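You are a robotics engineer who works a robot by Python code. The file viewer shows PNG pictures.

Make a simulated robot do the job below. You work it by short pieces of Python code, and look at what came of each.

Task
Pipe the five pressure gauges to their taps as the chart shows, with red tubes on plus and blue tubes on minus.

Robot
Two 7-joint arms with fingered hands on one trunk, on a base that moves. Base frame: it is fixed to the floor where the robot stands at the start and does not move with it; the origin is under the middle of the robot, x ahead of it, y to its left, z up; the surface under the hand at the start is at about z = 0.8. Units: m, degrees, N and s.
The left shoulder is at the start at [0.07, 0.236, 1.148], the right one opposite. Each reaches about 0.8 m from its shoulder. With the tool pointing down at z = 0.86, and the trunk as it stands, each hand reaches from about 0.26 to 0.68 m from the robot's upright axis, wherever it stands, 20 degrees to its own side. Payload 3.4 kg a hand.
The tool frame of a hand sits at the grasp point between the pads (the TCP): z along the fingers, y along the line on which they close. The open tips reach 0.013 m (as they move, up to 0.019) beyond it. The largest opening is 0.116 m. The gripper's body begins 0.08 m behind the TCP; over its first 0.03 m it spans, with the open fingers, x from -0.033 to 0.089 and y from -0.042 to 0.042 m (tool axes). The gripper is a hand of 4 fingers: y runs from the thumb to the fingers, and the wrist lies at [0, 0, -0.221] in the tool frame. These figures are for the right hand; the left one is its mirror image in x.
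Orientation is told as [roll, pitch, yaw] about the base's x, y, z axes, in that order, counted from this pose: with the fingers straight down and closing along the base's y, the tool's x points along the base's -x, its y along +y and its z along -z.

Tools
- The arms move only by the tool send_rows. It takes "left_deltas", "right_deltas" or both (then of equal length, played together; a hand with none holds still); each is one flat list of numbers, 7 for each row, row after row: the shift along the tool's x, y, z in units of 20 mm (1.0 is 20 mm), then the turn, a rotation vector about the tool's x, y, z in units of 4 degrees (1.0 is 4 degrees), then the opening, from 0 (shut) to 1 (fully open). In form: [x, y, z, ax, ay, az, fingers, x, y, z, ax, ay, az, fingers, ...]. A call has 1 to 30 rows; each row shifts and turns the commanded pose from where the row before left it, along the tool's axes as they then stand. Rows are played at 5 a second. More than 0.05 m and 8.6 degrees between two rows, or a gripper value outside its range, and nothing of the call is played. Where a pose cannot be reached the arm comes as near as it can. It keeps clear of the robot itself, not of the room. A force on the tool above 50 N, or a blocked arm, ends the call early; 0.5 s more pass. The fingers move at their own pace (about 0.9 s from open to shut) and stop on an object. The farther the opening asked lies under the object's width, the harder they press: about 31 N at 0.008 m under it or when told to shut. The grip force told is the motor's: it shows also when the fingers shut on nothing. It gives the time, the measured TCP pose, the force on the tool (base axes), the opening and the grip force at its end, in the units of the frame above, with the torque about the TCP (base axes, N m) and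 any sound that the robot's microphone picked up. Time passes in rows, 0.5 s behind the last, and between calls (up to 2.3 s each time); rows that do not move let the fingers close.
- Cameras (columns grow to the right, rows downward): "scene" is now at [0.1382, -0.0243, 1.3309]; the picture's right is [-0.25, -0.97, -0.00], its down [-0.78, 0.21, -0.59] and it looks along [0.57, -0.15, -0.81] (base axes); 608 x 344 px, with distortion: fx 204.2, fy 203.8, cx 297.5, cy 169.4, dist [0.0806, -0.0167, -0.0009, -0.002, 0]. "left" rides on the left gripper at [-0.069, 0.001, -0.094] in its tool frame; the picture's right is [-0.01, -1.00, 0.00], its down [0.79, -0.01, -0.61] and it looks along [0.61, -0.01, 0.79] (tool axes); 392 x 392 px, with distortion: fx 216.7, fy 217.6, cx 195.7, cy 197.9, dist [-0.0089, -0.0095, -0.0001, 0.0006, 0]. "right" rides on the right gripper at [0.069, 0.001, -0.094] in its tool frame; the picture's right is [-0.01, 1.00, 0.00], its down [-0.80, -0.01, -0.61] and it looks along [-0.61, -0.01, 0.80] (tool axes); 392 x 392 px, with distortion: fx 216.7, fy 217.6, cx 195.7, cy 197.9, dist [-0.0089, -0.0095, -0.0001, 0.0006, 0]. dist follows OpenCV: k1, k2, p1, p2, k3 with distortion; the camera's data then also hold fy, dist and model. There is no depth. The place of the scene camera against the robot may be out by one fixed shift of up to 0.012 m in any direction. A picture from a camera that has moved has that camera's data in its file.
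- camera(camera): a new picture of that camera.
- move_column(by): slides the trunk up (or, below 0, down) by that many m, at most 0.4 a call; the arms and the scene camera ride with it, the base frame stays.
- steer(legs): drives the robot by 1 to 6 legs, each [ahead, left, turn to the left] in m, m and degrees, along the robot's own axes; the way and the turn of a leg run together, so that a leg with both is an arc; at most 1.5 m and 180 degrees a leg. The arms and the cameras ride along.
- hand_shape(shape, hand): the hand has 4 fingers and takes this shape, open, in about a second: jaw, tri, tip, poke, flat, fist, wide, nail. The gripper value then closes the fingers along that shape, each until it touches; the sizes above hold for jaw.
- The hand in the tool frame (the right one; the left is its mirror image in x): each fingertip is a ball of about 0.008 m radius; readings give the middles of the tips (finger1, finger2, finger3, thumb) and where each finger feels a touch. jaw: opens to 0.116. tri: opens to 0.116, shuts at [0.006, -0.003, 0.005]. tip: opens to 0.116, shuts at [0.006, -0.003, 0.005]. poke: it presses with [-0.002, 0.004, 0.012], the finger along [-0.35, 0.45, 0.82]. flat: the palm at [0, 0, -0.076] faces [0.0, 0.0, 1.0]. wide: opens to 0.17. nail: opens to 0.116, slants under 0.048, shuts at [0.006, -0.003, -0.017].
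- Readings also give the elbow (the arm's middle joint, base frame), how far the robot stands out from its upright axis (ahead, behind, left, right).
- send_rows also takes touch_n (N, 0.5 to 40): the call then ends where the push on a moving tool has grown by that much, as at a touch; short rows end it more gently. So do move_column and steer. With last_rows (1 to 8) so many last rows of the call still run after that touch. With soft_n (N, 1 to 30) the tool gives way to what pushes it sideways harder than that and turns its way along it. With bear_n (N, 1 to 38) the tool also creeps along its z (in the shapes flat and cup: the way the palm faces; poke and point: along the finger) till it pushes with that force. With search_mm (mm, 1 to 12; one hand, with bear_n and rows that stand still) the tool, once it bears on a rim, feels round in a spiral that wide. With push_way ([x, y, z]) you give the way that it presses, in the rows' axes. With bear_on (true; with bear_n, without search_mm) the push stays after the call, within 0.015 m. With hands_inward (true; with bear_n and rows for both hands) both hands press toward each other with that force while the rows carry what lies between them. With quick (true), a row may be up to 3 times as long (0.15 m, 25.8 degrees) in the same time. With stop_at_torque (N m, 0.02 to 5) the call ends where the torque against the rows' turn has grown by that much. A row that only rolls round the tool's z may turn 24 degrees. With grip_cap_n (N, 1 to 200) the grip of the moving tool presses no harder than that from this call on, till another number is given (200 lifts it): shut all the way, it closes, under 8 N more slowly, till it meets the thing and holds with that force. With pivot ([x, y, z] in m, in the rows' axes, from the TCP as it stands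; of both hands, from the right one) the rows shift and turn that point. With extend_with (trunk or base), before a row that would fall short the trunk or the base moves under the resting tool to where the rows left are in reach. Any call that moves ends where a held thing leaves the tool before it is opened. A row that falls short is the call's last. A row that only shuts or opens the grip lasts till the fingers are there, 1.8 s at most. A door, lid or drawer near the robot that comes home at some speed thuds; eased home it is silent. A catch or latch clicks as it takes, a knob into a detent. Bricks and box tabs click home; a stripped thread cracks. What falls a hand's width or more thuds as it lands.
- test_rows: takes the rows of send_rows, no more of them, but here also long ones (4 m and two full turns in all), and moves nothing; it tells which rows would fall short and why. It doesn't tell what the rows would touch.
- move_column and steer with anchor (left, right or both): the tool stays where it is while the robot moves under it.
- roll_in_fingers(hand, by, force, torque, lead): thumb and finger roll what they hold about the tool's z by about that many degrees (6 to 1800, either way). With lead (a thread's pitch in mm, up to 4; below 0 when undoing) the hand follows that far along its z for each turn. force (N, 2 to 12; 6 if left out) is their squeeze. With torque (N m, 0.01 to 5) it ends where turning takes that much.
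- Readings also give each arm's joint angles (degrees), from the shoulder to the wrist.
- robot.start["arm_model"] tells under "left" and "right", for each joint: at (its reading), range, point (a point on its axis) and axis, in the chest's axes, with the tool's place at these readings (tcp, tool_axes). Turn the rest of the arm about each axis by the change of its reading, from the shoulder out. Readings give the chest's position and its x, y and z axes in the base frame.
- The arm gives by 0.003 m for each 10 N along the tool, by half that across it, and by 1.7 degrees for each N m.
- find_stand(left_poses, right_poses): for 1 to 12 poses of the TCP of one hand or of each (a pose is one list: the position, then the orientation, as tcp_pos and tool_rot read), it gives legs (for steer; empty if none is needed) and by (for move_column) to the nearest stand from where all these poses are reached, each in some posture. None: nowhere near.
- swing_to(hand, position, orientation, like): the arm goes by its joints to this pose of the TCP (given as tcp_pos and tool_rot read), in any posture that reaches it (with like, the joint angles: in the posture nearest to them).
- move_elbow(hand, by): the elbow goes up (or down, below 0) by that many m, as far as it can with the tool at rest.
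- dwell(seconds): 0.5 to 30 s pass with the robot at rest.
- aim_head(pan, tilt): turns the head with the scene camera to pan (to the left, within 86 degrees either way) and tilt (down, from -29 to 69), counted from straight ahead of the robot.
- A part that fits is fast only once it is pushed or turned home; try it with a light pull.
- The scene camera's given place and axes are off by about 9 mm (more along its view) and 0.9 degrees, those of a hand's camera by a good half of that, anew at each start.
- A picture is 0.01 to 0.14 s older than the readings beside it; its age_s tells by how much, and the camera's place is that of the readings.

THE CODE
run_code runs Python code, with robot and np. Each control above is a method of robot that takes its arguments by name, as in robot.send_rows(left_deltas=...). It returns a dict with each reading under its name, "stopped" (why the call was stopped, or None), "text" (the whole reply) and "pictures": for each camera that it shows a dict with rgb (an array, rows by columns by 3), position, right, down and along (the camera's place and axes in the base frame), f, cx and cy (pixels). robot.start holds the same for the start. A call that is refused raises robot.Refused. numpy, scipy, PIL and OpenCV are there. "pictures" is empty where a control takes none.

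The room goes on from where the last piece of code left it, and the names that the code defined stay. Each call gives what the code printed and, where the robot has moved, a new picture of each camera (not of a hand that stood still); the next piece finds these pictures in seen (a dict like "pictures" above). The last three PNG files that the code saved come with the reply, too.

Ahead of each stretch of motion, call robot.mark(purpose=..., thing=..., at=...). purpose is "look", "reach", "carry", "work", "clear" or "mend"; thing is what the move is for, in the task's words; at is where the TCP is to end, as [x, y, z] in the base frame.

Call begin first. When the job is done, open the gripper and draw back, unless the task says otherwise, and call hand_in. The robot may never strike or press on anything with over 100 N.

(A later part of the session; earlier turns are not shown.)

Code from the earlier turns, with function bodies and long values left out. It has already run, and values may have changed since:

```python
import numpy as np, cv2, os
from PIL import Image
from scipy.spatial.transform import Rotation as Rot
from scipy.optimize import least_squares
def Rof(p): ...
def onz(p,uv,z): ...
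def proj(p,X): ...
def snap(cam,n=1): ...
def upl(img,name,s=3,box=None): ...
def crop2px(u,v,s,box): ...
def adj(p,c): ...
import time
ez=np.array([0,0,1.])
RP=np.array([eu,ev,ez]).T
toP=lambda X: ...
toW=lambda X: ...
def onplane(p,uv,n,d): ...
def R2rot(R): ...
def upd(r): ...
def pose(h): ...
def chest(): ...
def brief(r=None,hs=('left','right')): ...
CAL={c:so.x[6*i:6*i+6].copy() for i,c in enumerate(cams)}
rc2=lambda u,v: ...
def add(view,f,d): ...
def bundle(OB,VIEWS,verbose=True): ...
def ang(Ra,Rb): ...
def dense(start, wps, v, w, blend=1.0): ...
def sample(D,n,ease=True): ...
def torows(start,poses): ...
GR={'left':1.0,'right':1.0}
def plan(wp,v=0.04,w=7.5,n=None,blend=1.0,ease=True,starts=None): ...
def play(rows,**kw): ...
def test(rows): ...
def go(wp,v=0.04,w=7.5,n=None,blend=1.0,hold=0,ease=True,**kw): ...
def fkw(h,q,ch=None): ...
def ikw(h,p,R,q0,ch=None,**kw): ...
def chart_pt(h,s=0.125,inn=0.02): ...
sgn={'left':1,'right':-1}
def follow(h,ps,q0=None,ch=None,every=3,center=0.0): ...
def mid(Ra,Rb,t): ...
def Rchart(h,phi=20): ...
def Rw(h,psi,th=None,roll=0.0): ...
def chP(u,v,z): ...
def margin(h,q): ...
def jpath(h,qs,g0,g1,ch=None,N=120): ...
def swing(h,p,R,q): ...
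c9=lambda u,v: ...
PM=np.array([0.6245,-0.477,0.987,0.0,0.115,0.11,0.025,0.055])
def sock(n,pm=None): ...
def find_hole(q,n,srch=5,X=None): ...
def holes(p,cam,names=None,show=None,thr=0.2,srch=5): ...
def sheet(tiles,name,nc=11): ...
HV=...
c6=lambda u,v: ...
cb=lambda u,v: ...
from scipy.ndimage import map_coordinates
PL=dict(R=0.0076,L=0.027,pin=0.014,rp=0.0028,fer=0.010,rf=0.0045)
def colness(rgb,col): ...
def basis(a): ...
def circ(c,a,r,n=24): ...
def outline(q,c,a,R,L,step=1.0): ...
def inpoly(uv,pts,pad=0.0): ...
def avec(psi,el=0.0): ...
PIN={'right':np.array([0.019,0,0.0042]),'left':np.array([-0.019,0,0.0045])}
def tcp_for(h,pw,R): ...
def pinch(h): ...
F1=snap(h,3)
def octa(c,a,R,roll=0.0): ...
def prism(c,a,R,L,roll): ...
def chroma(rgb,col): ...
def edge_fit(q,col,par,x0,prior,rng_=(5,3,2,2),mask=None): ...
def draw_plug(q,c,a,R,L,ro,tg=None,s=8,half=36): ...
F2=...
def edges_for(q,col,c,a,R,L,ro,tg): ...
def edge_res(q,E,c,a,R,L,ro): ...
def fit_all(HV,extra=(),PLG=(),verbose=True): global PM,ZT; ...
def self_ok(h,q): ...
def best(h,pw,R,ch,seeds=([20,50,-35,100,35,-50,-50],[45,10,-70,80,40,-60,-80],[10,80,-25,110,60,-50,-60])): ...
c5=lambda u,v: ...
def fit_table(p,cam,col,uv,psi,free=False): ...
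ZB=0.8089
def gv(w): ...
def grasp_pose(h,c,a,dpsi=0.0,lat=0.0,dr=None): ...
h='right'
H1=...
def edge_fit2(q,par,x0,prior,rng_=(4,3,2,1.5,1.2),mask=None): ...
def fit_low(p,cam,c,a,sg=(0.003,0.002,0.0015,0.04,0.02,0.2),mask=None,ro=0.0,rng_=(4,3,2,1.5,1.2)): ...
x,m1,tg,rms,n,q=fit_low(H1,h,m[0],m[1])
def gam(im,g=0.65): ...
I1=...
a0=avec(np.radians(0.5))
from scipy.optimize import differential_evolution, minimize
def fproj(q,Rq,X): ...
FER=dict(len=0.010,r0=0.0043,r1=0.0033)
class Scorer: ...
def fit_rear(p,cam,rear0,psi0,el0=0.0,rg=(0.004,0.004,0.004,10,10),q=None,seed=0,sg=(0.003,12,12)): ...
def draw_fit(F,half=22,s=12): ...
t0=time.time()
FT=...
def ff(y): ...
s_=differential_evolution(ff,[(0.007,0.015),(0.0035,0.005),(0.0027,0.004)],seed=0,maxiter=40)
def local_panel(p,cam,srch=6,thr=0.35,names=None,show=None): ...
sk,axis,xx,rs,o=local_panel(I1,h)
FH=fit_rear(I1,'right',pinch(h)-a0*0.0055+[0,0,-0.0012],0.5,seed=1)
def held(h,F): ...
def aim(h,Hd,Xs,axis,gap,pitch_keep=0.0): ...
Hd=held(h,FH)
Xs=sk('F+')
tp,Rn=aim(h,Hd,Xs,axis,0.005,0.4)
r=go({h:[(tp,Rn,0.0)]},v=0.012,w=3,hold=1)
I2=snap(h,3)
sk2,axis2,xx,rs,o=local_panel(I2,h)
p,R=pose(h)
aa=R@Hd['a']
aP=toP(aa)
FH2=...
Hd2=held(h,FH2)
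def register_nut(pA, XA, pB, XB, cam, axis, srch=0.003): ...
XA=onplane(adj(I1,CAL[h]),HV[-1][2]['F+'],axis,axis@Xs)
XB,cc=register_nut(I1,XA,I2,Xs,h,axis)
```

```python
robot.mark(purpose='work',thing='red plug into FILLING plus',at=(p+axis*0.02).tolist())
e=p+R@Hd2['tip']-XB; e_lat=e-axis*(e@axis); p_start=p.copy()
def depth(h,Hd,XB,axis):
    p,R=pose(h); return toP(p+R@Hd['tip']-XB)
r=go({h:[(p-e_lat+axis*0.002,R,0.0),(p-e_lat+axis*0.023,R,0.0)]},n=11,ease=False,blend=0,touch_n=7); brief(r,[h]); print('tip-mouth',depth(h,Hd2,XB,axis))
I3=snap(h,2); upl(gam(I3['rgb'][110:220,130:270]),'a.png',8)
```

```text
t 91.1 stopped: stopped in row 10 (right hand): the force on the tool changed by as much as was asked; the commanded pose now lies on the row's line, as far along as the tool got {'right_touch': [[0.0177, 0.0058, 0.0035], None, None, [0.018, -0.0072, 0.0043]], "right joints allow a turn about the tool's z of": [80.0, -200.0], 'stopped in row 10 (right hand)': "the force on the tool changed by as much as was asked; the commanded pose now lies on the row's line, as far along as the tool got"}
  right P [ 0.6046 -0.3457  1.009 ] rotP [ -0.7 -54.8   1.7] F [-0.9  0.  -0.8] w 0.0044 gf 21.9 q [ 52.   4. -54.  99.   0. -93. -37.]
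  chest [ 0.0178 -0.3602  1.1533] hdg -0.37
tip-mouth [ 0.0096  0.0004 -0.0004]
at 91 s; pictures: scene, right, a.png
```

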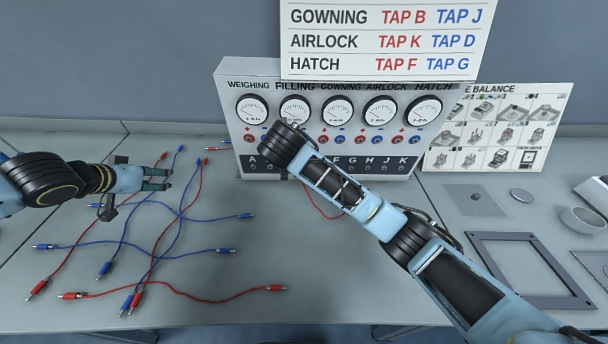

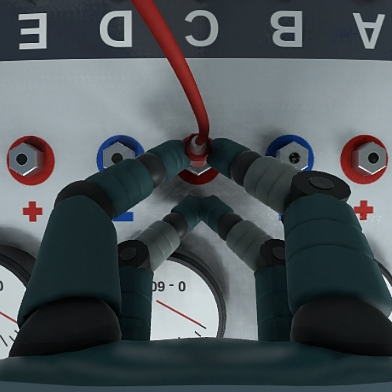

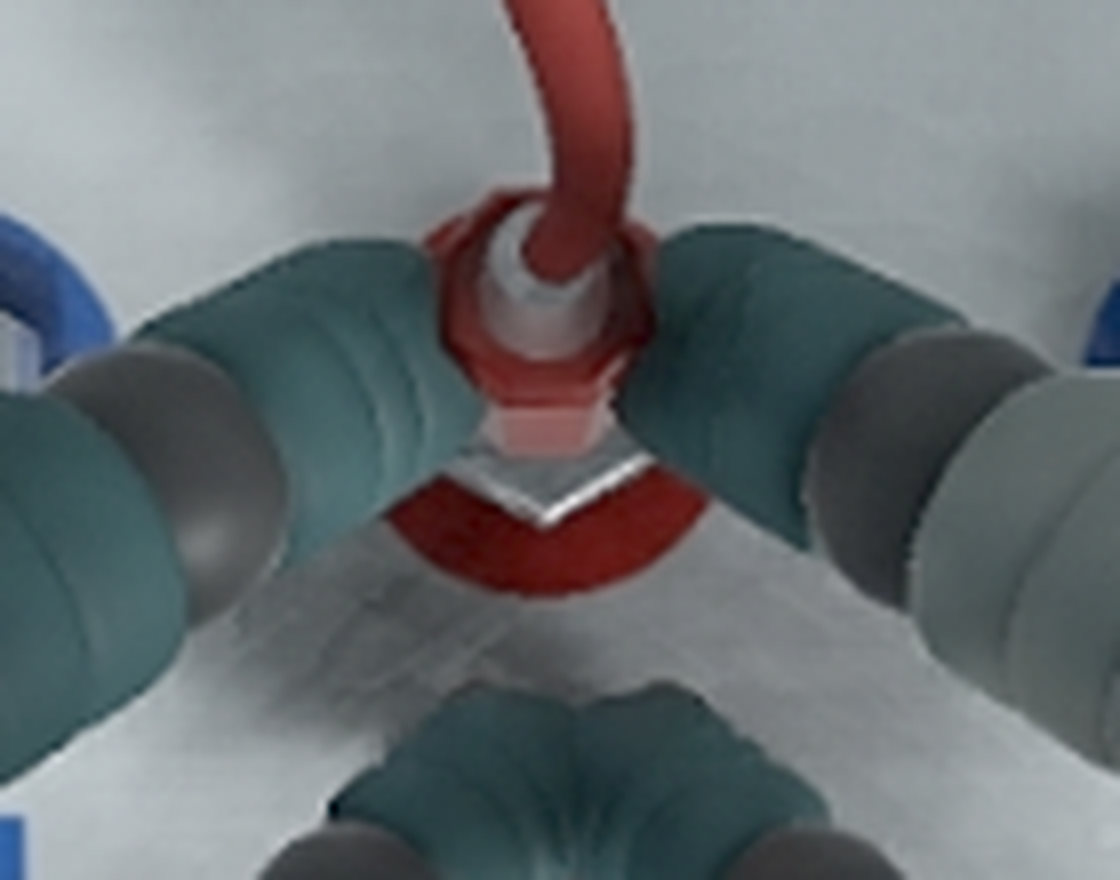

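```python
p,R=pose(h)
r=go({h:[(p+axis*0.0035,R,0.0)]},n=3,ease=False,hold=3); brief(r,[h]); print('tip-mouth',depth(h,Hd2,XB,axis),r['right_fingertips'],r['right_wrist_torque'])
I4=snap(h,3); upl(gam(I4['rgb'][110:220,130:270]),'a.png',8)
for I in(I2,I3,I4):
    o=holes(I,h,names=['W+','W-','F-','G+'],thr=0.3,srch=8); print({k:v.round(1).tolist() for k,v in o.items()})
    if 'W+' in o and 'G+' in o: print('depth',216.7*2*PM[5]/np.linalg.norm(o['W+']-o['G+']))
```

```text
t 92.3 stopped: None {'left_mean force': [-0.16, -0.05, 0.07], 'right_mean force': [-9.92, 0.4, -2.88], 'right_touch': [[0.0184, 0.0064, 0.0035], None, None, [0.0181, -0.0069, 0.0034]], "right joints allow a turn about the tool's z of": [80.0, -200.0]}
  right P [ 0.6049 -0.3459  1.0093] rotP [ -0.7 -54.7   1.7] F [-10.   -0.3  -3.2] w 0.0044 gf 22.1 q [ 52.   4. -54.  98.   0. -93. -37.]
  chest [ 0.0164 -0.3612  1.1523] hdg -0.37
tip-mouth [ 0.0098  0.0002 -0.0002] [[0.0187, 0.0107, 0.0041], [-0.019, 0.0066, 0.0051], [-0.0187, -0.0038, 0.0067], [0.0182, -0.0121, 0.0039]] [0.01, 0.0, -0.02]
{'W+': [355.2, 160.3], 'W-': [285.4, 158.5], 'G+': [38.4, 161.8]}
depth 0.15066834577541827
{'W+': [372.6, 157.3], 'W-': [294.1, 156.4], 'F-': [116.3, 157.3], 'G+': [21.5, 158.9]}
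depth 0.13591602864117244
{'W+': [373.5, 156.4], 'W-': [294.5, 155.8], 'F-': [116.5, 156.5], 'G+': [21.4, 158.4]}
depth 0.13552181803811456
at 92 s; pictures: scene, a.png
```

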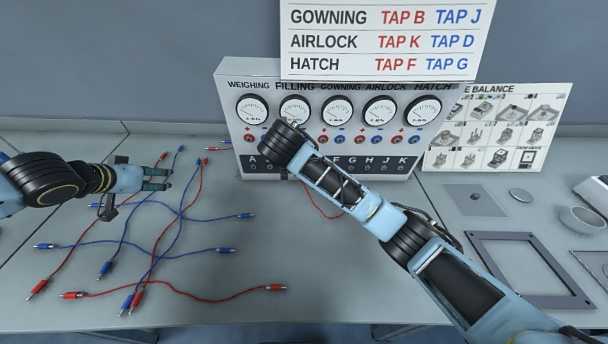

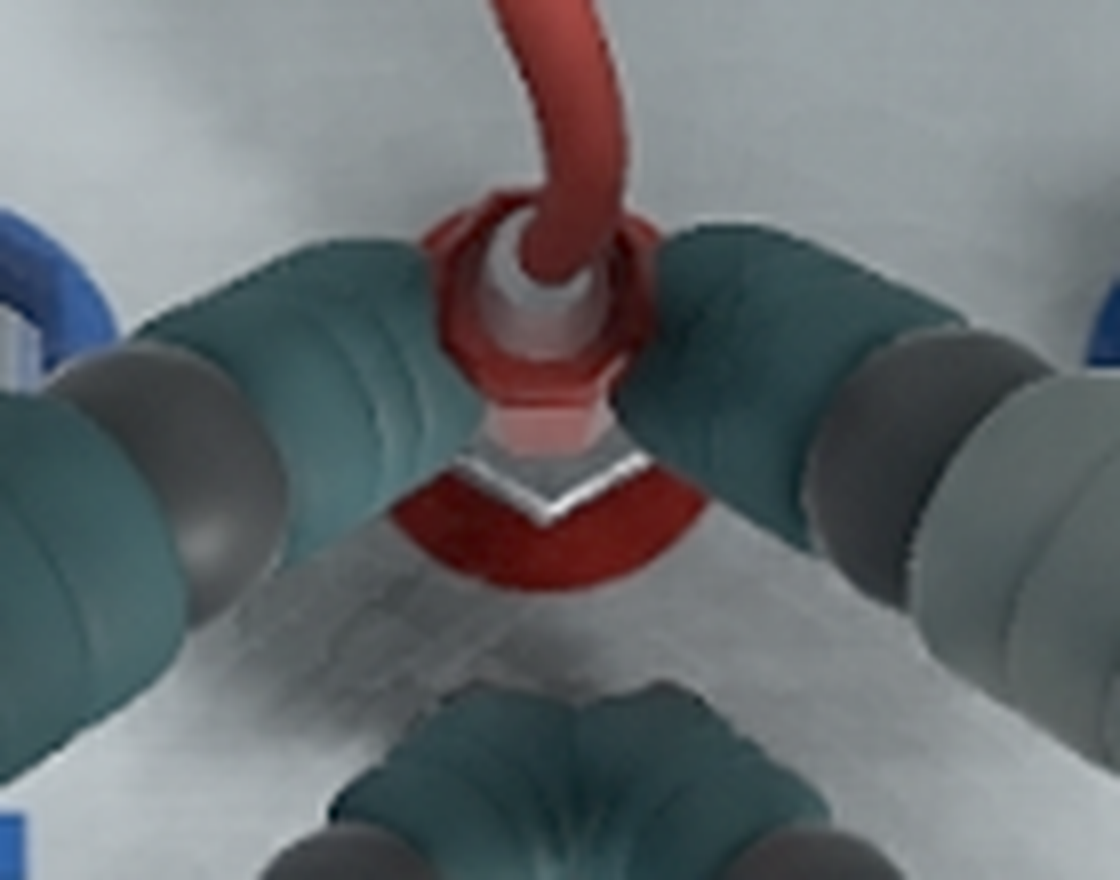

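```python
p,R=pose(h)
r=play({h:np.r_[torows((p,R),[(p+axis*0.0012*k+[0,0,0.0002*k],R,0.0) for k in(1,2,3)]),np.zeros((3,7))]}); brief(r,[h]); print('tip-mouth',depth(h,Hd2,XB,axis),r['right_fingertips'],r['right_wrist_torque'])
I5=snap(h,3); upl(gam(I5['rgb'][110:220,130:270]),'a.png',8)
o=holes(I5,h,names=['W+','W-','F-','G+'],thr=0.3,srch=8); print({k:v.round(1).tolist() for k,v in o.items()})
if 'W+' in o and 'G+' in o: print('depth',216.7*2*PM[5]/np.linalg.norm(o['W+']-o['G+']))
print(r['text'])
```

```text
t 93.6 stopped: None {'left_mean force': [0.19, 0.1, 0.25], 'right_mean force': [-19.37, -0.44, -4.39], 'right_touch': [[0.0175, 0.0062, 0.0038], None, None, [0.018, -0.0061, 0.0041]], "right joints allow a turn about the tool's z of": [80.0, -200.0]}
  right P [ 0.6051 -0.346   1.0093] rotP [ -0.8 -54.7   1.6] F [-19.2  -2.3  -4.7] w 0.0046 gf 21.9 q [ 52.   4. -54.  98.   1. -92. -37.]
  chest [ 0.0142 -0.3626  1.1535] hdg -0.37
tip-mouth [ 0.01   -0.     -0.0002] [[0.0187, 0.0107, 0.0041], [-0.019, 0.0066, 0.0051], [-0.0186, -0.0032, 0.0051], [0.0184, -0.0115, 0.003]] [0.03, 0.0, -0.09]
{'W+': [374.2, 156.5], 'W-': [295.5, 155.9], 'F-': [116.6, 156.5], 'G+': [21.7, 158.3]}
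depth 0.13538241374440554
time_s: 93.6
left_tcp_pos: [0.5142, -0.0457, 0.9364]
left_tool_rot: [0.1, 43.0, 166.9]
left_contact_force: [0.1, 0.4, -0.7]
left_mean force: [0.19, 0.1, 0.25]
left_wrist_torque: [0.0, 0.0, -0.04]
left_grip_width: 0.0456
left_finger_force: 0.1
left_shape: jaw
left_fingertips: [[-0.019, 0.0308, 0.0048], [0.0193, 0.0315, 0.0051], [0.0191, -0.0317, 0.0044], [-0.019, -0.0306, 0.0047]]
left_joint angles: [17.7, 98.4, -32.4, 123.8, 62.2, -35.9, -51.0]
left_elbow: [0.1145, 0.1348, 1.1842]
right_tcp_pos: [0.5717, -0.3987, 1.0093]
right_tool_rot: [-0.8, -54.7, -3.5]
right_contact_force: [-19.3, -0.6, -4.7]
right_mean force: [-19.37, -0.44, -4.39]
right_wrist_torque: [0.03, 0.0, -0.09]
right_grip_width: 0.0046
right_finger_force: 21.9
right_shape: tip
right_fingertips: [[0.0187, 0.0107, 0.0041], [-0.019, 0.0066, 0.0051], [-0.0186, -0.0032, 0.0051], [0.0184, -0.0115, 0.003]]
right_touch: [[0.0175, 0.0062, 0.0038], -, -, [0.018, -0.0061, 0.0041]]
right_joint angles: [52.0, 3.6, -54.0, 97.7, 0.6, -92.5, -37.0]
right_elbow: [0.2569, -0.6211, 0.9995]
right joints allow a turn about the tool's z of: [80.0, -200.0]
trunk travel left (down, up): [-0.66, 0.28]
robot x, y, heading: [-0.0146, -0.3649, -5.3]
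stands out: [0.617, 0.263, 0.577, 0.302]
chest position: [-0.0183, -0.3624, 1.1535]
chest axes: [[0.9954, -0.0959, 0.0016], [0.0959, 0.9954, -0.001], [-0.0015, 0.0012, 1.0]]
head pan, tilt: [0.0, 46.0]
at 94 s; pictures: scene, a.png
```

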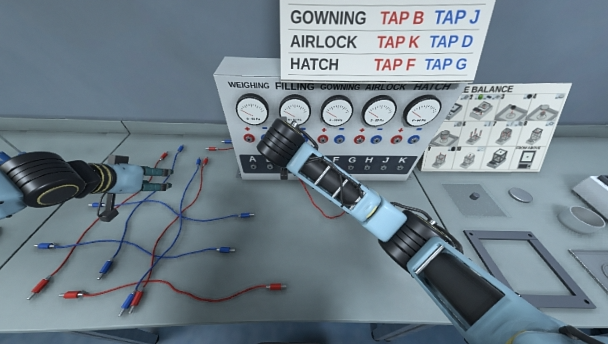

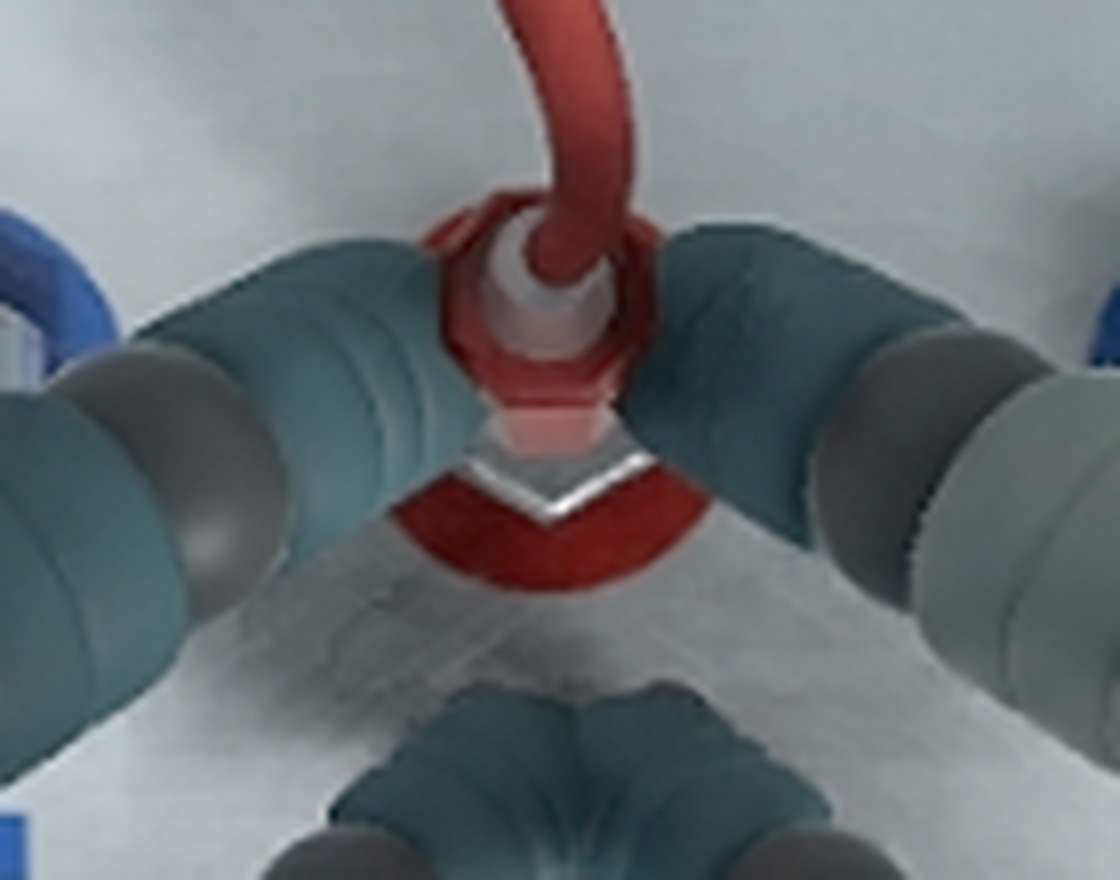

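```python
p,R=pose(h)
r=play({h:np.r_[torows((p,R),[(p-axis*0.0025*k-np.array([0,0,0.0002*k]),R,0.0) for k in(1,2,3)]),np.zeros((3,7))]},grip_cap_n=7); brief(r,[h]); print('tip-mouth',depth(h,Hd2,XB,axis),r['right_fingertips'],r['right_wrist_torque'])
def pivot_rows(h,deg,n,fwd=0.0,piv=None,axis=None):
    p,R=pose(h); piv=p+R@(PIN[h] if piv is None else piv); ax=R[:,1]*np.sign(np.cross(R[:,1],R[:,2])[2]); ps=[]
    for k in range(1,n+1):
        M=Rot.from_rotvec(ax*np.radians(deg)*k/n).as_matrix(); ps.append((piv+M@(p-piv)+(axis*fwd*k/n if fwd else 0),M@R,0.0))
    return torows((p,R),ps),ps
rows,ps=pivot_rows(h,13,5,piv=np.array([0.0183,0,0.0038])); print(R2rot(RP.T@ps[-1][1]),test({h:rows})['text'])
r=play({h:np.r_[rows,np.zeros((2,7))]}); brief(r,[h]); print(toP(pinch(h)),r['right_fingertips'],r['right_wrist_torque'])
I6=snap(h,3); upl(gam(I6['rgb'][110:220,130:270]),'a.png',8)
```

```text
t 95.1 stopped: None {'left_mean force': [-0.28, 0.15, -0.17], 'right_mean force': [-4.44, 0.49, 0.34], 'right_touch': [[0.0179, 0.0062, 0.0045], None, None, [0.0191, -0.0067, 0.0042]], "right joints allow a turn about the tool's z of": [80.0, -200.0]}
  right P [ 0.6047 -0.3462  1.0089] rotP [ -0.8 -54.8   1.8] F [-3.1 -0.4  0.4] w 0.0035 gf 7.3 q [ 52.   4. -54.  99.   0. -93. -37.]
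  chest [ 0.0179 -0.3614  1.1537] hdg -0.37
tip-mouth [ 0.0097 -0.0001 -0.0005] [[0.0193, 0.0116, 0.0047], [-0.0189, 0.0077, 0.0059], [-0.0187, -0.0042, 0.0055], [0.0179, -0.0126, 0.0035]] [-0.03, 0.0, -0.02]
[ -1.2204 -67.7981   2.3062] every row is in reach
right fingertips at the last pose, as now bent (base frame): [[0.566, -0.387, 0.99], [0.581, -0.392, 1.025], [0.58, -0.403, 1.025], [0.564, -0.411, 0.992]]
t 96.8 stopped: None {'left_mean force': [0.15, 0.0, 0.07], 'right_mean force': [-1.78, -0.09, -0.56], 'right_touch': [[0.018, 0.0058, 0.0046], None, None, [0.019, -0.0065, 0.004]], "right joints allow a turn about the tool's z of": [90.0, -220.0]}
  right P [ 0.6004 -0.3465  1.0106] rotP [ -0.6 -67.8   1.7] F [-1.8 -0.9 -1.2] w 0.0033 gf 6.8 q [ 48.   8. -60. 104. -12. -86. -30.]
  chest [ 0.0182 -0.3616  1.1537] hdg -0.37
[ 0.5971 -0.3466  0.9914] [[0.0193, 0.0116, 0.0047], [-0.0189, 0.0077, 0.0059], [-0.0187, -0.0042, 0.0055], [0.0179, -0.0126, 0.0035]] [0.01, 0.05, -0.02]
at 97 s; pictures: scene, right, a.png
```

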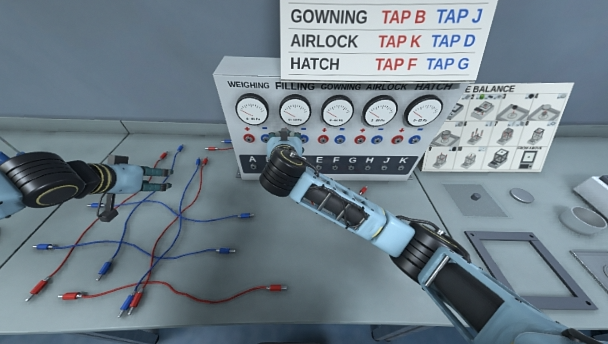

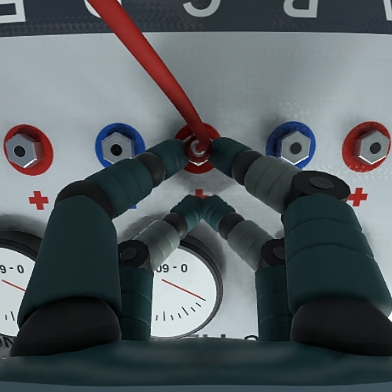

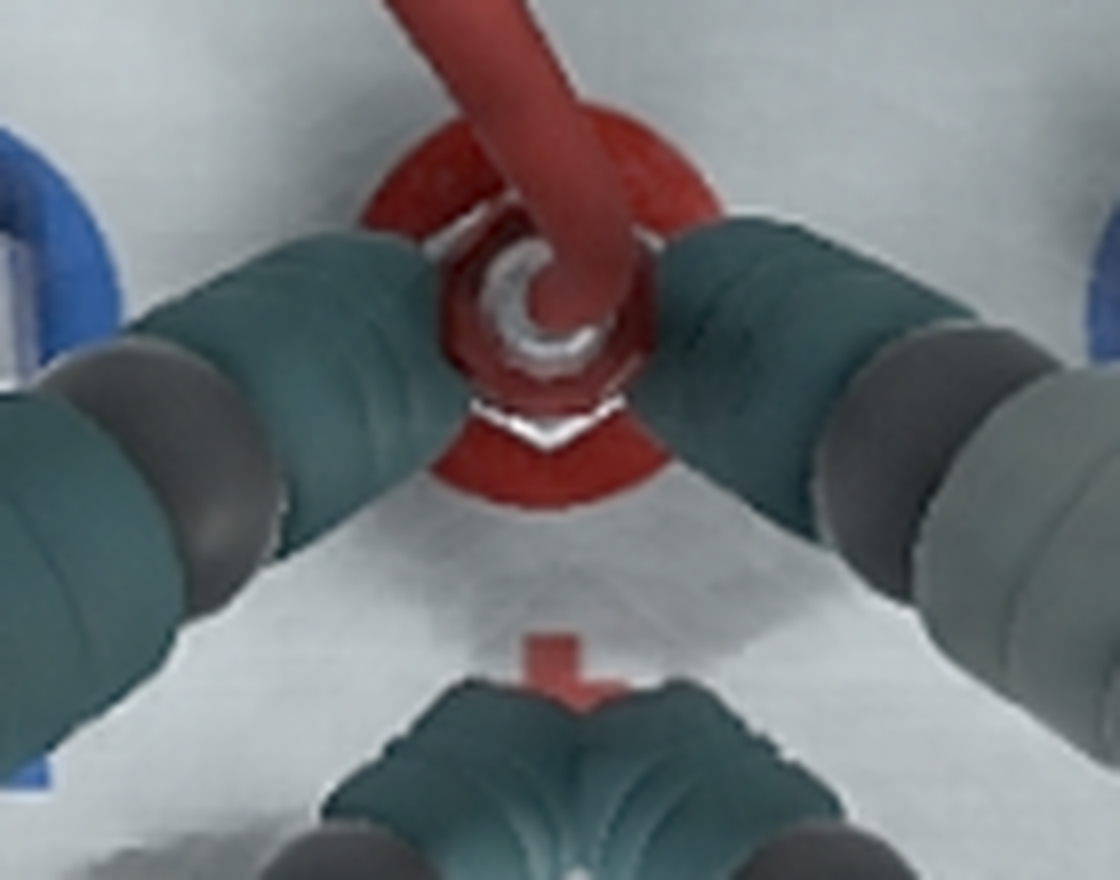

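```python
p,R=pose(h); u0=pinch(h)@axis
rows=np.r_[np.zeros((1,7)),torows((p,R),[(p+axis*0.0012*k,R,0.0) for k in range(1,11)])]
r=play({h:rows},grip_cap_n=22,touch_n=18); brief(r,[h]); print('went',pinch(h)@axis-u0,r['right_fingertips'],r['right_wrist_torque']); print(r['text'][:300])
I7=snap(h,3); upl(gam(I7['rgb'][110:220,130:270]),'a.png',8)
for I in(I6,I7):
    o=holes(I,h,names=['W+','W-','F-','G+'],thr=0.3,srch=8); print({k:v.round(1).tolist() for k,v in o.items()})
    if 'W+' in o and 'G+' in o: print('depth',216.7*2*PM[5]/np.linalg.norm(o['W+']-o['G+']))
```

```text
t 99.4 stopped: None {'right_touch': [[0.0189, 0.0063, 0.0042], None, None, [0.0193, -0.0063, 0.0033]], "right joints allow a turn about the tool's z of": [90.0, -220.0], 'heard': 'snap'}
  right P [ 0.606  -0.3454  1.0113] rotP [ -0.5 -67.4   1.7] F [-13.2  -0.3  -2.4] w 0.0043 gf 21.9 q [ 49.   8. -60. 102. -12. -84. -30.]
  chest [ 0.0164 -0.3615  1.1527] hdg -0.37
went 0.005501454342069945 [[0.0199, 0.0114, 0.0041], [-0.0185, 0.0053, 0.0046], [-0.0189, -0.0025, 0.0059], [0.0191, -0.0123, 0.0031]] [0.02, 0.17, -0.03]
time_s: 99.4
left_tcp_pos: [0.5164, -0.0449, 0.9361]
left_tool_rot: [0.2, 43.0, 166.9]
left_contact_force: [-0.5, 0.2, -0.8]
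left_wrist_torque: [0.0, 0.01, 0.0]
left_grip_width: 0.0456
left_finger_force: 0.0
left_shape: jaw
left_fingertips: [[-0.019, 0.0308, 0.0048], [0.0193, 0.0315, 0.0051], [0.019
{'W+': [374.5, 147.6], 'W-': [295.0, 147.7], 'F-': [115.7, 149.1], 'G+': [19.7, 151.5]}
depth 0.13448428229804274
{'W+': [383.0, 145.8], 'W-': [299.1, 146.7], 'F-': [110.2, 148.5]}
at 99 s; pictures: scene, right, a.png
```

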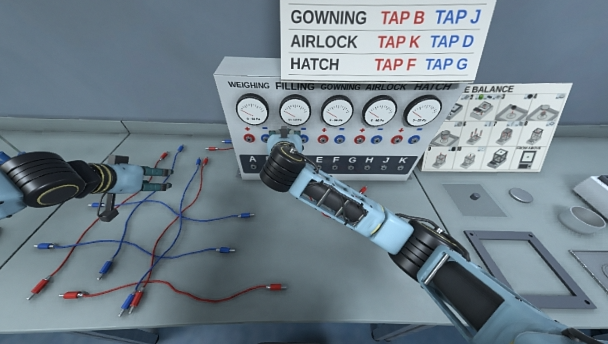

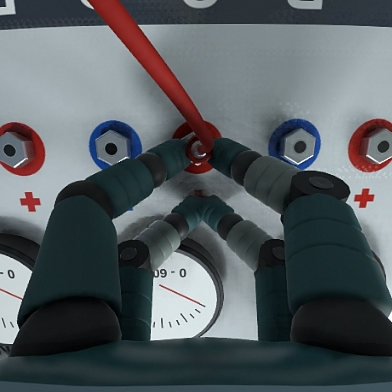

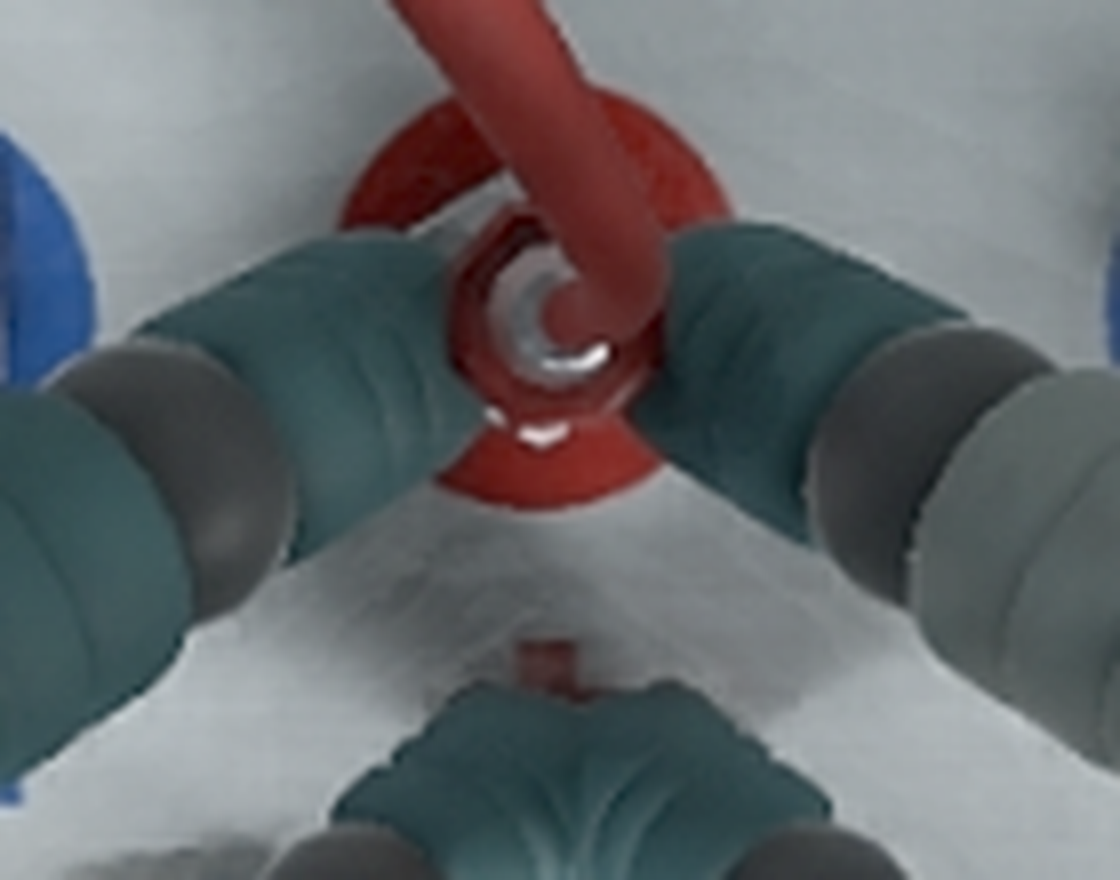

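```python
p,R=pose(h); u1=pinch(h)@axis
rows=np.r_[torows((p,R),[(p-axis*0.0026*k-np.array([0,0,0.0002*k]),R,0.0) for k in range(1,4)]),np.zeros((3,7))]
r=play({h:rows}); brief(r,[h]); print('went',pinch(h)@axis-u1,toP(r[h+'_mean force']))
```

```text
t 101.2 stopped: None {'left_mean force': [0.02, 0.08, 0.34], 'right_mean force': [2.17, 1.92, 1.02], 'right_touch': [[0.0192, 0.0054, 0.0037], None, None, [0.0185, -0.0074, 0.004]], "right joints allow a turn about the tool's z of": [90.0, -220.0]}
  right P [ 0.6063 -0.346   1.0097] rotP [ -0.4 -67.8   1.6] F [2.9 2.4 1.1] w 0.0035 gf 21.7 q [ 48.   8. -60. 103. -12. -85. -30.]
  chest [ 0.0188 -0.3607  1.1523] hdg -0.37
went 0.000379147157501758 [1.9896 2.1063 1.02  ]
at 101 s; pictures: scene
```

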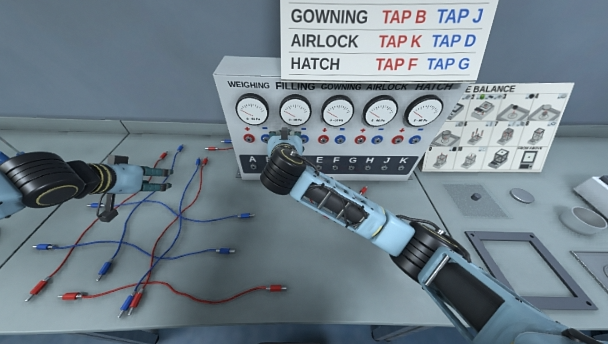

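```python
def park_pose(h,dv=0.36,u=0.52,z=1.02):
    R=Rw(h,0); return tcp_for(h,toW([u,toP(chest()[0])[1]+sgn[h]*dv,z]),R),R
pp,Rp=park_pose(h)
robot.mark(purpose='clear',thing='red plug in FILLING plus',at=pp.tolist())
p,R=pose(h)
rows1=np.array([[0,0,0,0,0,0,gv(0.026)]])
rows,ps=plan({h:[(p-0.05*R[:,2],R,gv(0.026)),(pp,Rp,gv(0.026))]},starts={h:(p,R,gv(0.026))})
r=play({h:np.r_[rows1,rows]}); brief(r,[h])
r=upd(robot.hand_shape(shape='tip',hand='left')); GR['left']=1.0
J0=snap('scene',3); upl(J0['rgb'],'a.png',6,(200,100,440,260))
```

```text
Traceback (most recent call last):
  File "code65", line 9, in <module>
    r=play({h:np.r_[rows1,rows]}); brief(r,[h])
              ~~~~~^^^^^^^^^^^^
ValueError: all the input arrays must have same number of dimensions, but the array at index 0 has 2 dimension(s) and the array at index 1 has 1 dimension(s)
at 101 s; pictures: none, as the robot has not moved
```

```python
r=play({h:np.r_[rows1,rows[h]]}); brief(r,[h])
r=upd(robot.hand_shape(shape='tip',hand='left')); GR['left']=1.0
J0=snap('scene',3); upl(J0['rgb'],'a.png',6,(200,100,440,260))
```

```text
t 105.4 stopped: None {"right joints allow a turn about the tool's z of": [270.0, -130.0]}
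  right P [ 0.5273 -0.7223  1.04  ] rotP [ -0.1 -57.1   0.2] F [ 1.4 -0.3 -0.6] w 0.0252 gf 0.0 q [-15.  69.  25. 133.  48. -62. -54.]
  chest [ 0.0175 -0.3641  1.1541] hdg -0.37
at 106 s; pictures: scene, right, left, a.png
```

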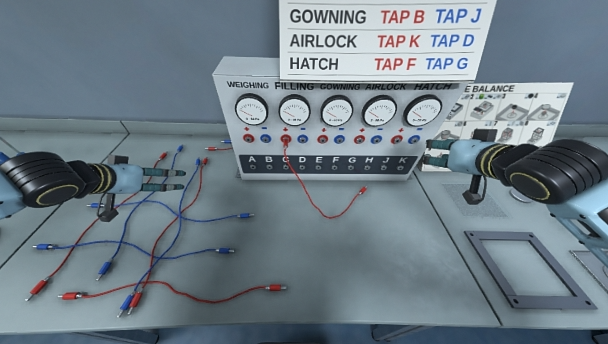

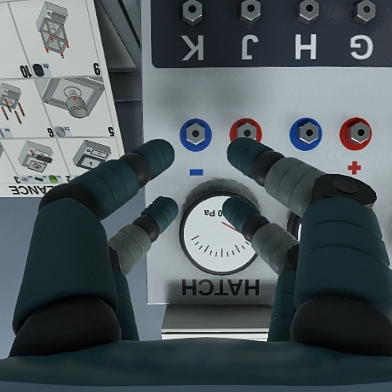

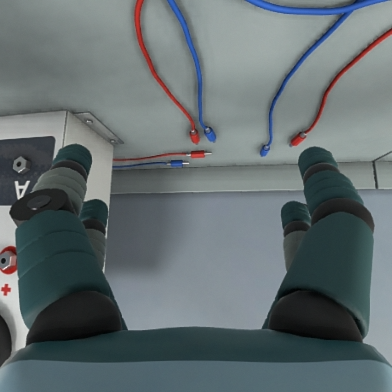

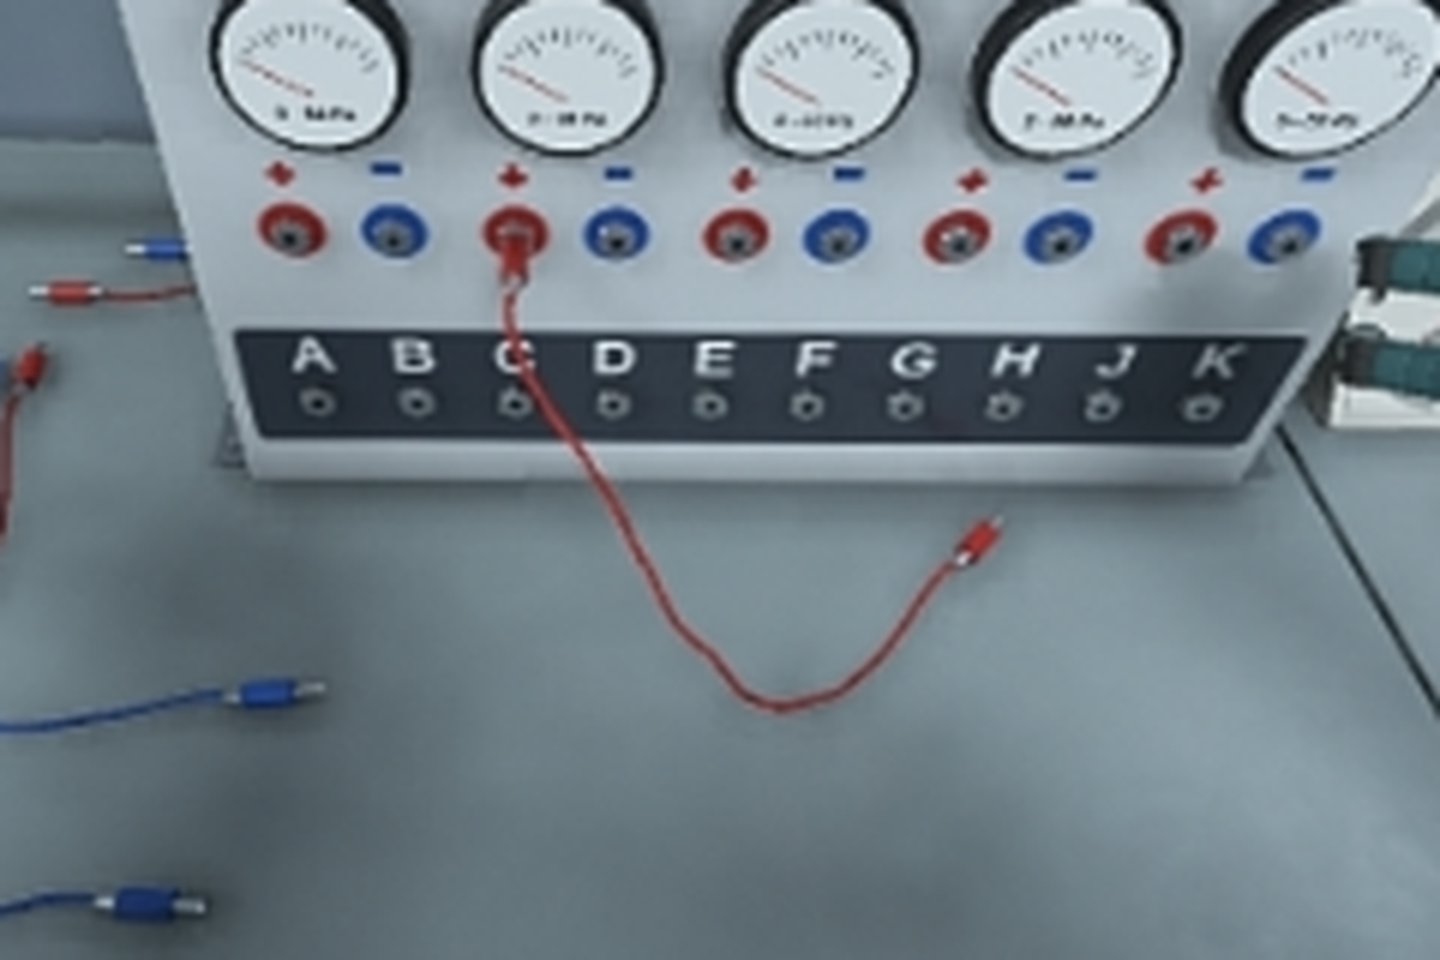

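```python
ZT=0.8012
def psi_of(a):
    aP=toP(a); return float(np.degrees(np.arctan2(aP[1],aP[0])))
def blob(q,col,X,k=None):
    C=chroma(q['rgb'],col); uv=proj(q,X)[0]; d=((X-q['position'])@Rof(q))[2]; k=k or max(3,int(0.0075*q['f']/d))
    M=cv2.morphologyEx((C>14).astype(np.uint8),cv2.MORPH_OPEN,cv2.getStructuringElement(cv2.MORPH_ELLIPSE,(k,k)))
    n,lab,st,cen=cv2.connectedComponentsWithStats(M)
    if n<2: return None
    i=1+np.argmin(np.linalg.norm(cen[1:]-uv,axis=1)); return cen[i],np.linalg.norm(cen[i]-uv)
def locate(p,cam,col,X,psi,dps=(0,-15,15),free=False,uv=None):
    q=adj(p,CAL[cam]); b=blob(q,col,X) if uv is None else (uv,0); best_=None
    for d in dps:
        x,m,tg,rms,fr,q=fit_table(p,cam,col,b[0],psi+d,free); sc_=rms/max(fr,0.05)**2
        if best_ is None or sc_<best_[0]: best_=(sc_,x,m,tg,rms,fr)
    _,x,m,tg,rms,fr=best_
    print('  plug',toP(m[0]),'psi %.1f el %.1f roll %.1f rms %.2f fr %.2f blob off %.0f px'%(*np.degrees(x[[2,4,5]]),rms,fr,b[1]))
    return m,draw_plug(q,*m,tg,half=34,s=7)
def scene_plug(p,col,uv,psi):
    q=adj(p,CAL['scene']); c=onz(q,uv,0.8077); return c,psi
def hover_pose(h,c,psi,up=0.055,back=0.018):
    R=Rw(h,psi); return tcp_for(h,np.r_[(c-avec(np.radians(psi))*back)[:2],ZB+up],R),R
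def run(h,wps,v=0.04,w=7.5,blend=1.0,hold=0,show=False,**kw):
    rows,ps=plan({h:wps},v,w,None,blend); t=test(rows)
    if show: follow(h,ps[h],every=4,center=0.02)
    if 'every row' not in t['text']: print(t['text']); raise RuntimeError('not in reach')
    if hold: rows={h:np.r_[rows[h],np.tile(np.r_[np.zeros(6),rows[h][-1,6]],(hold,1))]}
    r=play(rows,**kw)
    if r['stopped']: brief(r,[h]); raise RuntimeError(r['stopped'])
    return r
q=adj(J0,CAL['scene']); c6b=lambda u,v:crop2px(u,v,6,(200,100))
c=onz(q,c6b(980,541),0.8077); ps_=psi_of(onz(q,c6b(1001,519),0.8077)-onz(q,c6b(957,564),0.8077)); print(toP(c),ps_)
h='left'; hp,Rh=hover_pose(h,c,ps_); OPEN=gv(0.024)
robot.mark(purpose='reach',thing="the red tube's second plug",at=(hp-[0,0,0.055]).tolist())
Rm=Rw(h,-25)
r=run(h,[(tcp_for(h,toW([0.47,-0.25,0.96]),Rm),Rm,0.4),(tcp_for(h,toW([0.50,-0.50,0.94]),Rh),Rh,OPEN),(hp,Rh,OPEN)],show=True); brief(r,[h])
K1=snap(h,2); m,im=locate(K1,h,'red',c,ps_); Image.fromarray(im).save('a.png')
```

```text
[ 0.5827 -0.6065  0.8077] -44.43460664036478
    0 [ 0.518 -0.012  0.937] [ 18.  97. -32. 125.  60. -37. -50.] e 0.000 0.0 wr [0.37 0.01 1.1 ] el [0.11 0.15 1.18]
    4 [ 0.494 -0.151  0.961] [ 21.  79. -32. 140.  39. -52. -40.] e 0.000 0.0 wr [ 0.33 -0.1   1.1 ] el [0.13 0.14 1.1 ]
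    8 [ 0.481 -0.3    0.975] [ 37.  49. -53. 140.  23. -69. -42.] e 0.000 0.0 wr [ 0.32 -0.21  1.1 ] el [0.22 0.06 1.01]
    12 [ 0.499 -0.45   0.963] [ 48.  22. -65. 118.  20. -67. -48.] e 0.000 0.0 wr [ 0.36 -0.33  1.08] el [ 0.29 -0.05  0.99]
    16 [ 0.554 -0.57   0.905] [ 54.  -0. -73.  81.  19. -50. -51.] e 0.000 0.0 wr [ 0.42 -0.44  1.03] el [ 0.31 -0.16  1.  ]
    18 [ 0.575 -0.599  0.882] [ 55.  -8. -75.  66.  20. -42. -52.] e 0.000 0.0 wr [ 0.44 -0.47  1.  ] el [ 0.31 -0.19  1.01]
left hand would fall short: row 7 (row 7: joint 4 at its end (1 is at the shoulder); short by 0.01 m and 1.0 degrees; another posture of the arm reaches the last pose; with extend_with the robot looks for a place from which the rows are in reach)
left fingertips at the last pose, as now bent (base frame): [[0.465, -0.686, 0.864], [0.478, -0.702, 0.896], [0.577, -0.618, 0.896], [0.564, -0.602, 0.864]]
Traceback (most recent call last):
  File "code67", line 36, in <module>
    r=run(h,[(tcp_for(h,toW([0.47,-0.25,0.96]),Rm),Rm,0.4),(tcp_for(h,toW([0.50,-0.50,0.94]),Rh),Rh,OPEN),(hp,Rh,OPEN)],show=True); brief(r,[h])
  File "code67", line 26, in run
    if 'every row' not in t['text']: print(t['text']); raise RuntimeError('not in reach')
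                                                       ^^^^^^^^^^^^^^^^^^^^^^^^^^^^^^^^^^
RuntimeError: not in reach
at 106 s; pictures: scene
```

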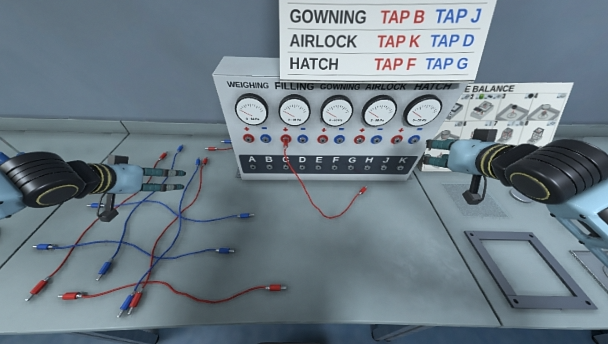

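```python
r=run(h,[(tcp_for(h,toW([0.485,-0.27,0.92]),Rh),Rh,OPEN),(tcp_for(h,toW([0.50,-0.50,0.92]),Rh),Rh,OPEN),(hp,Rh,OPEN)]); brief(r,[h])
K1=snap(h,2); m,im=locate(K1,h,'red',c,ps_); Image.fromarray(im).save('a.png')
```

```text
t 111.3 stopped: None {"left joints allow a turn about the tool's z of": [200.0, -20.0]}
  left P [ 0.5745 -0.5995  0.8813] rotP [  0.   57.  135.5] F [ 0.   0.7 -0.3] w 0.0227 gf 0.0 q [ 47. -10. -64.  67.  15. -45. -62.]
  chest [ 0.019  -0.3642  1.1544] hdg -0.37
  plug [ 0.6043 -0.6363  0.8079] psi -19.3 el -0.2 roll -2.2 rms 0.23 fr 0.81 blob off 28 px
at 111 s; pictures: scene, left, a.png
```

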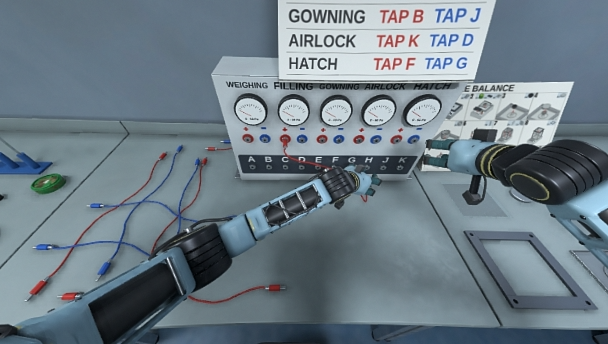

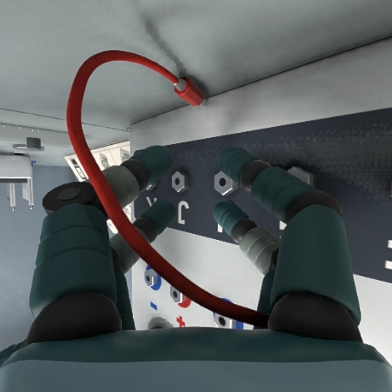

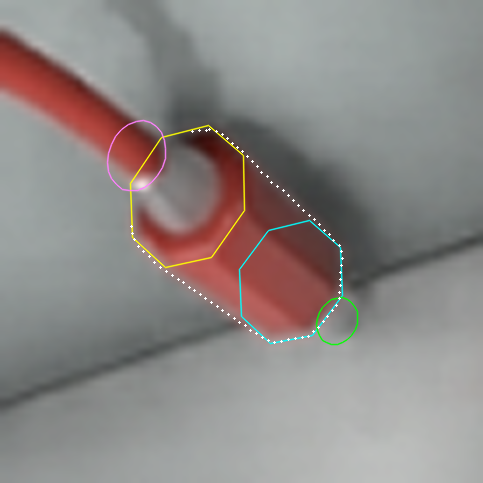

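```python
p,R=pose(h); tgt=p-0.10*R[:,2]
robot.mark(purpose='mend',thing='the red tube caught between two fingers',at=tgt.tolist())
r=run(h,[(tgt,R,OPEN)],v=0.02); brief(r,[h])
K2=snap(h,2); upl(K2['rgb'],'a.png',3)
```

```text
t 113.1 stopped: None {"left joints allow a turn about the tool's z of": [230.0, -50.0]}
  left P [ 0.5156 -0.5411  0.9363] rotP [  0.   57.  135.6] F [-0.9 -0.3 -0.2] w 0.0227 gf 0.0 q [ 42.   3. -62.  99.  14. -63. -60.]
  chest [ 0.0188 -0.364   1.1548] hdg -0.37
at 113 s; pictures: scene, left, a.png
```

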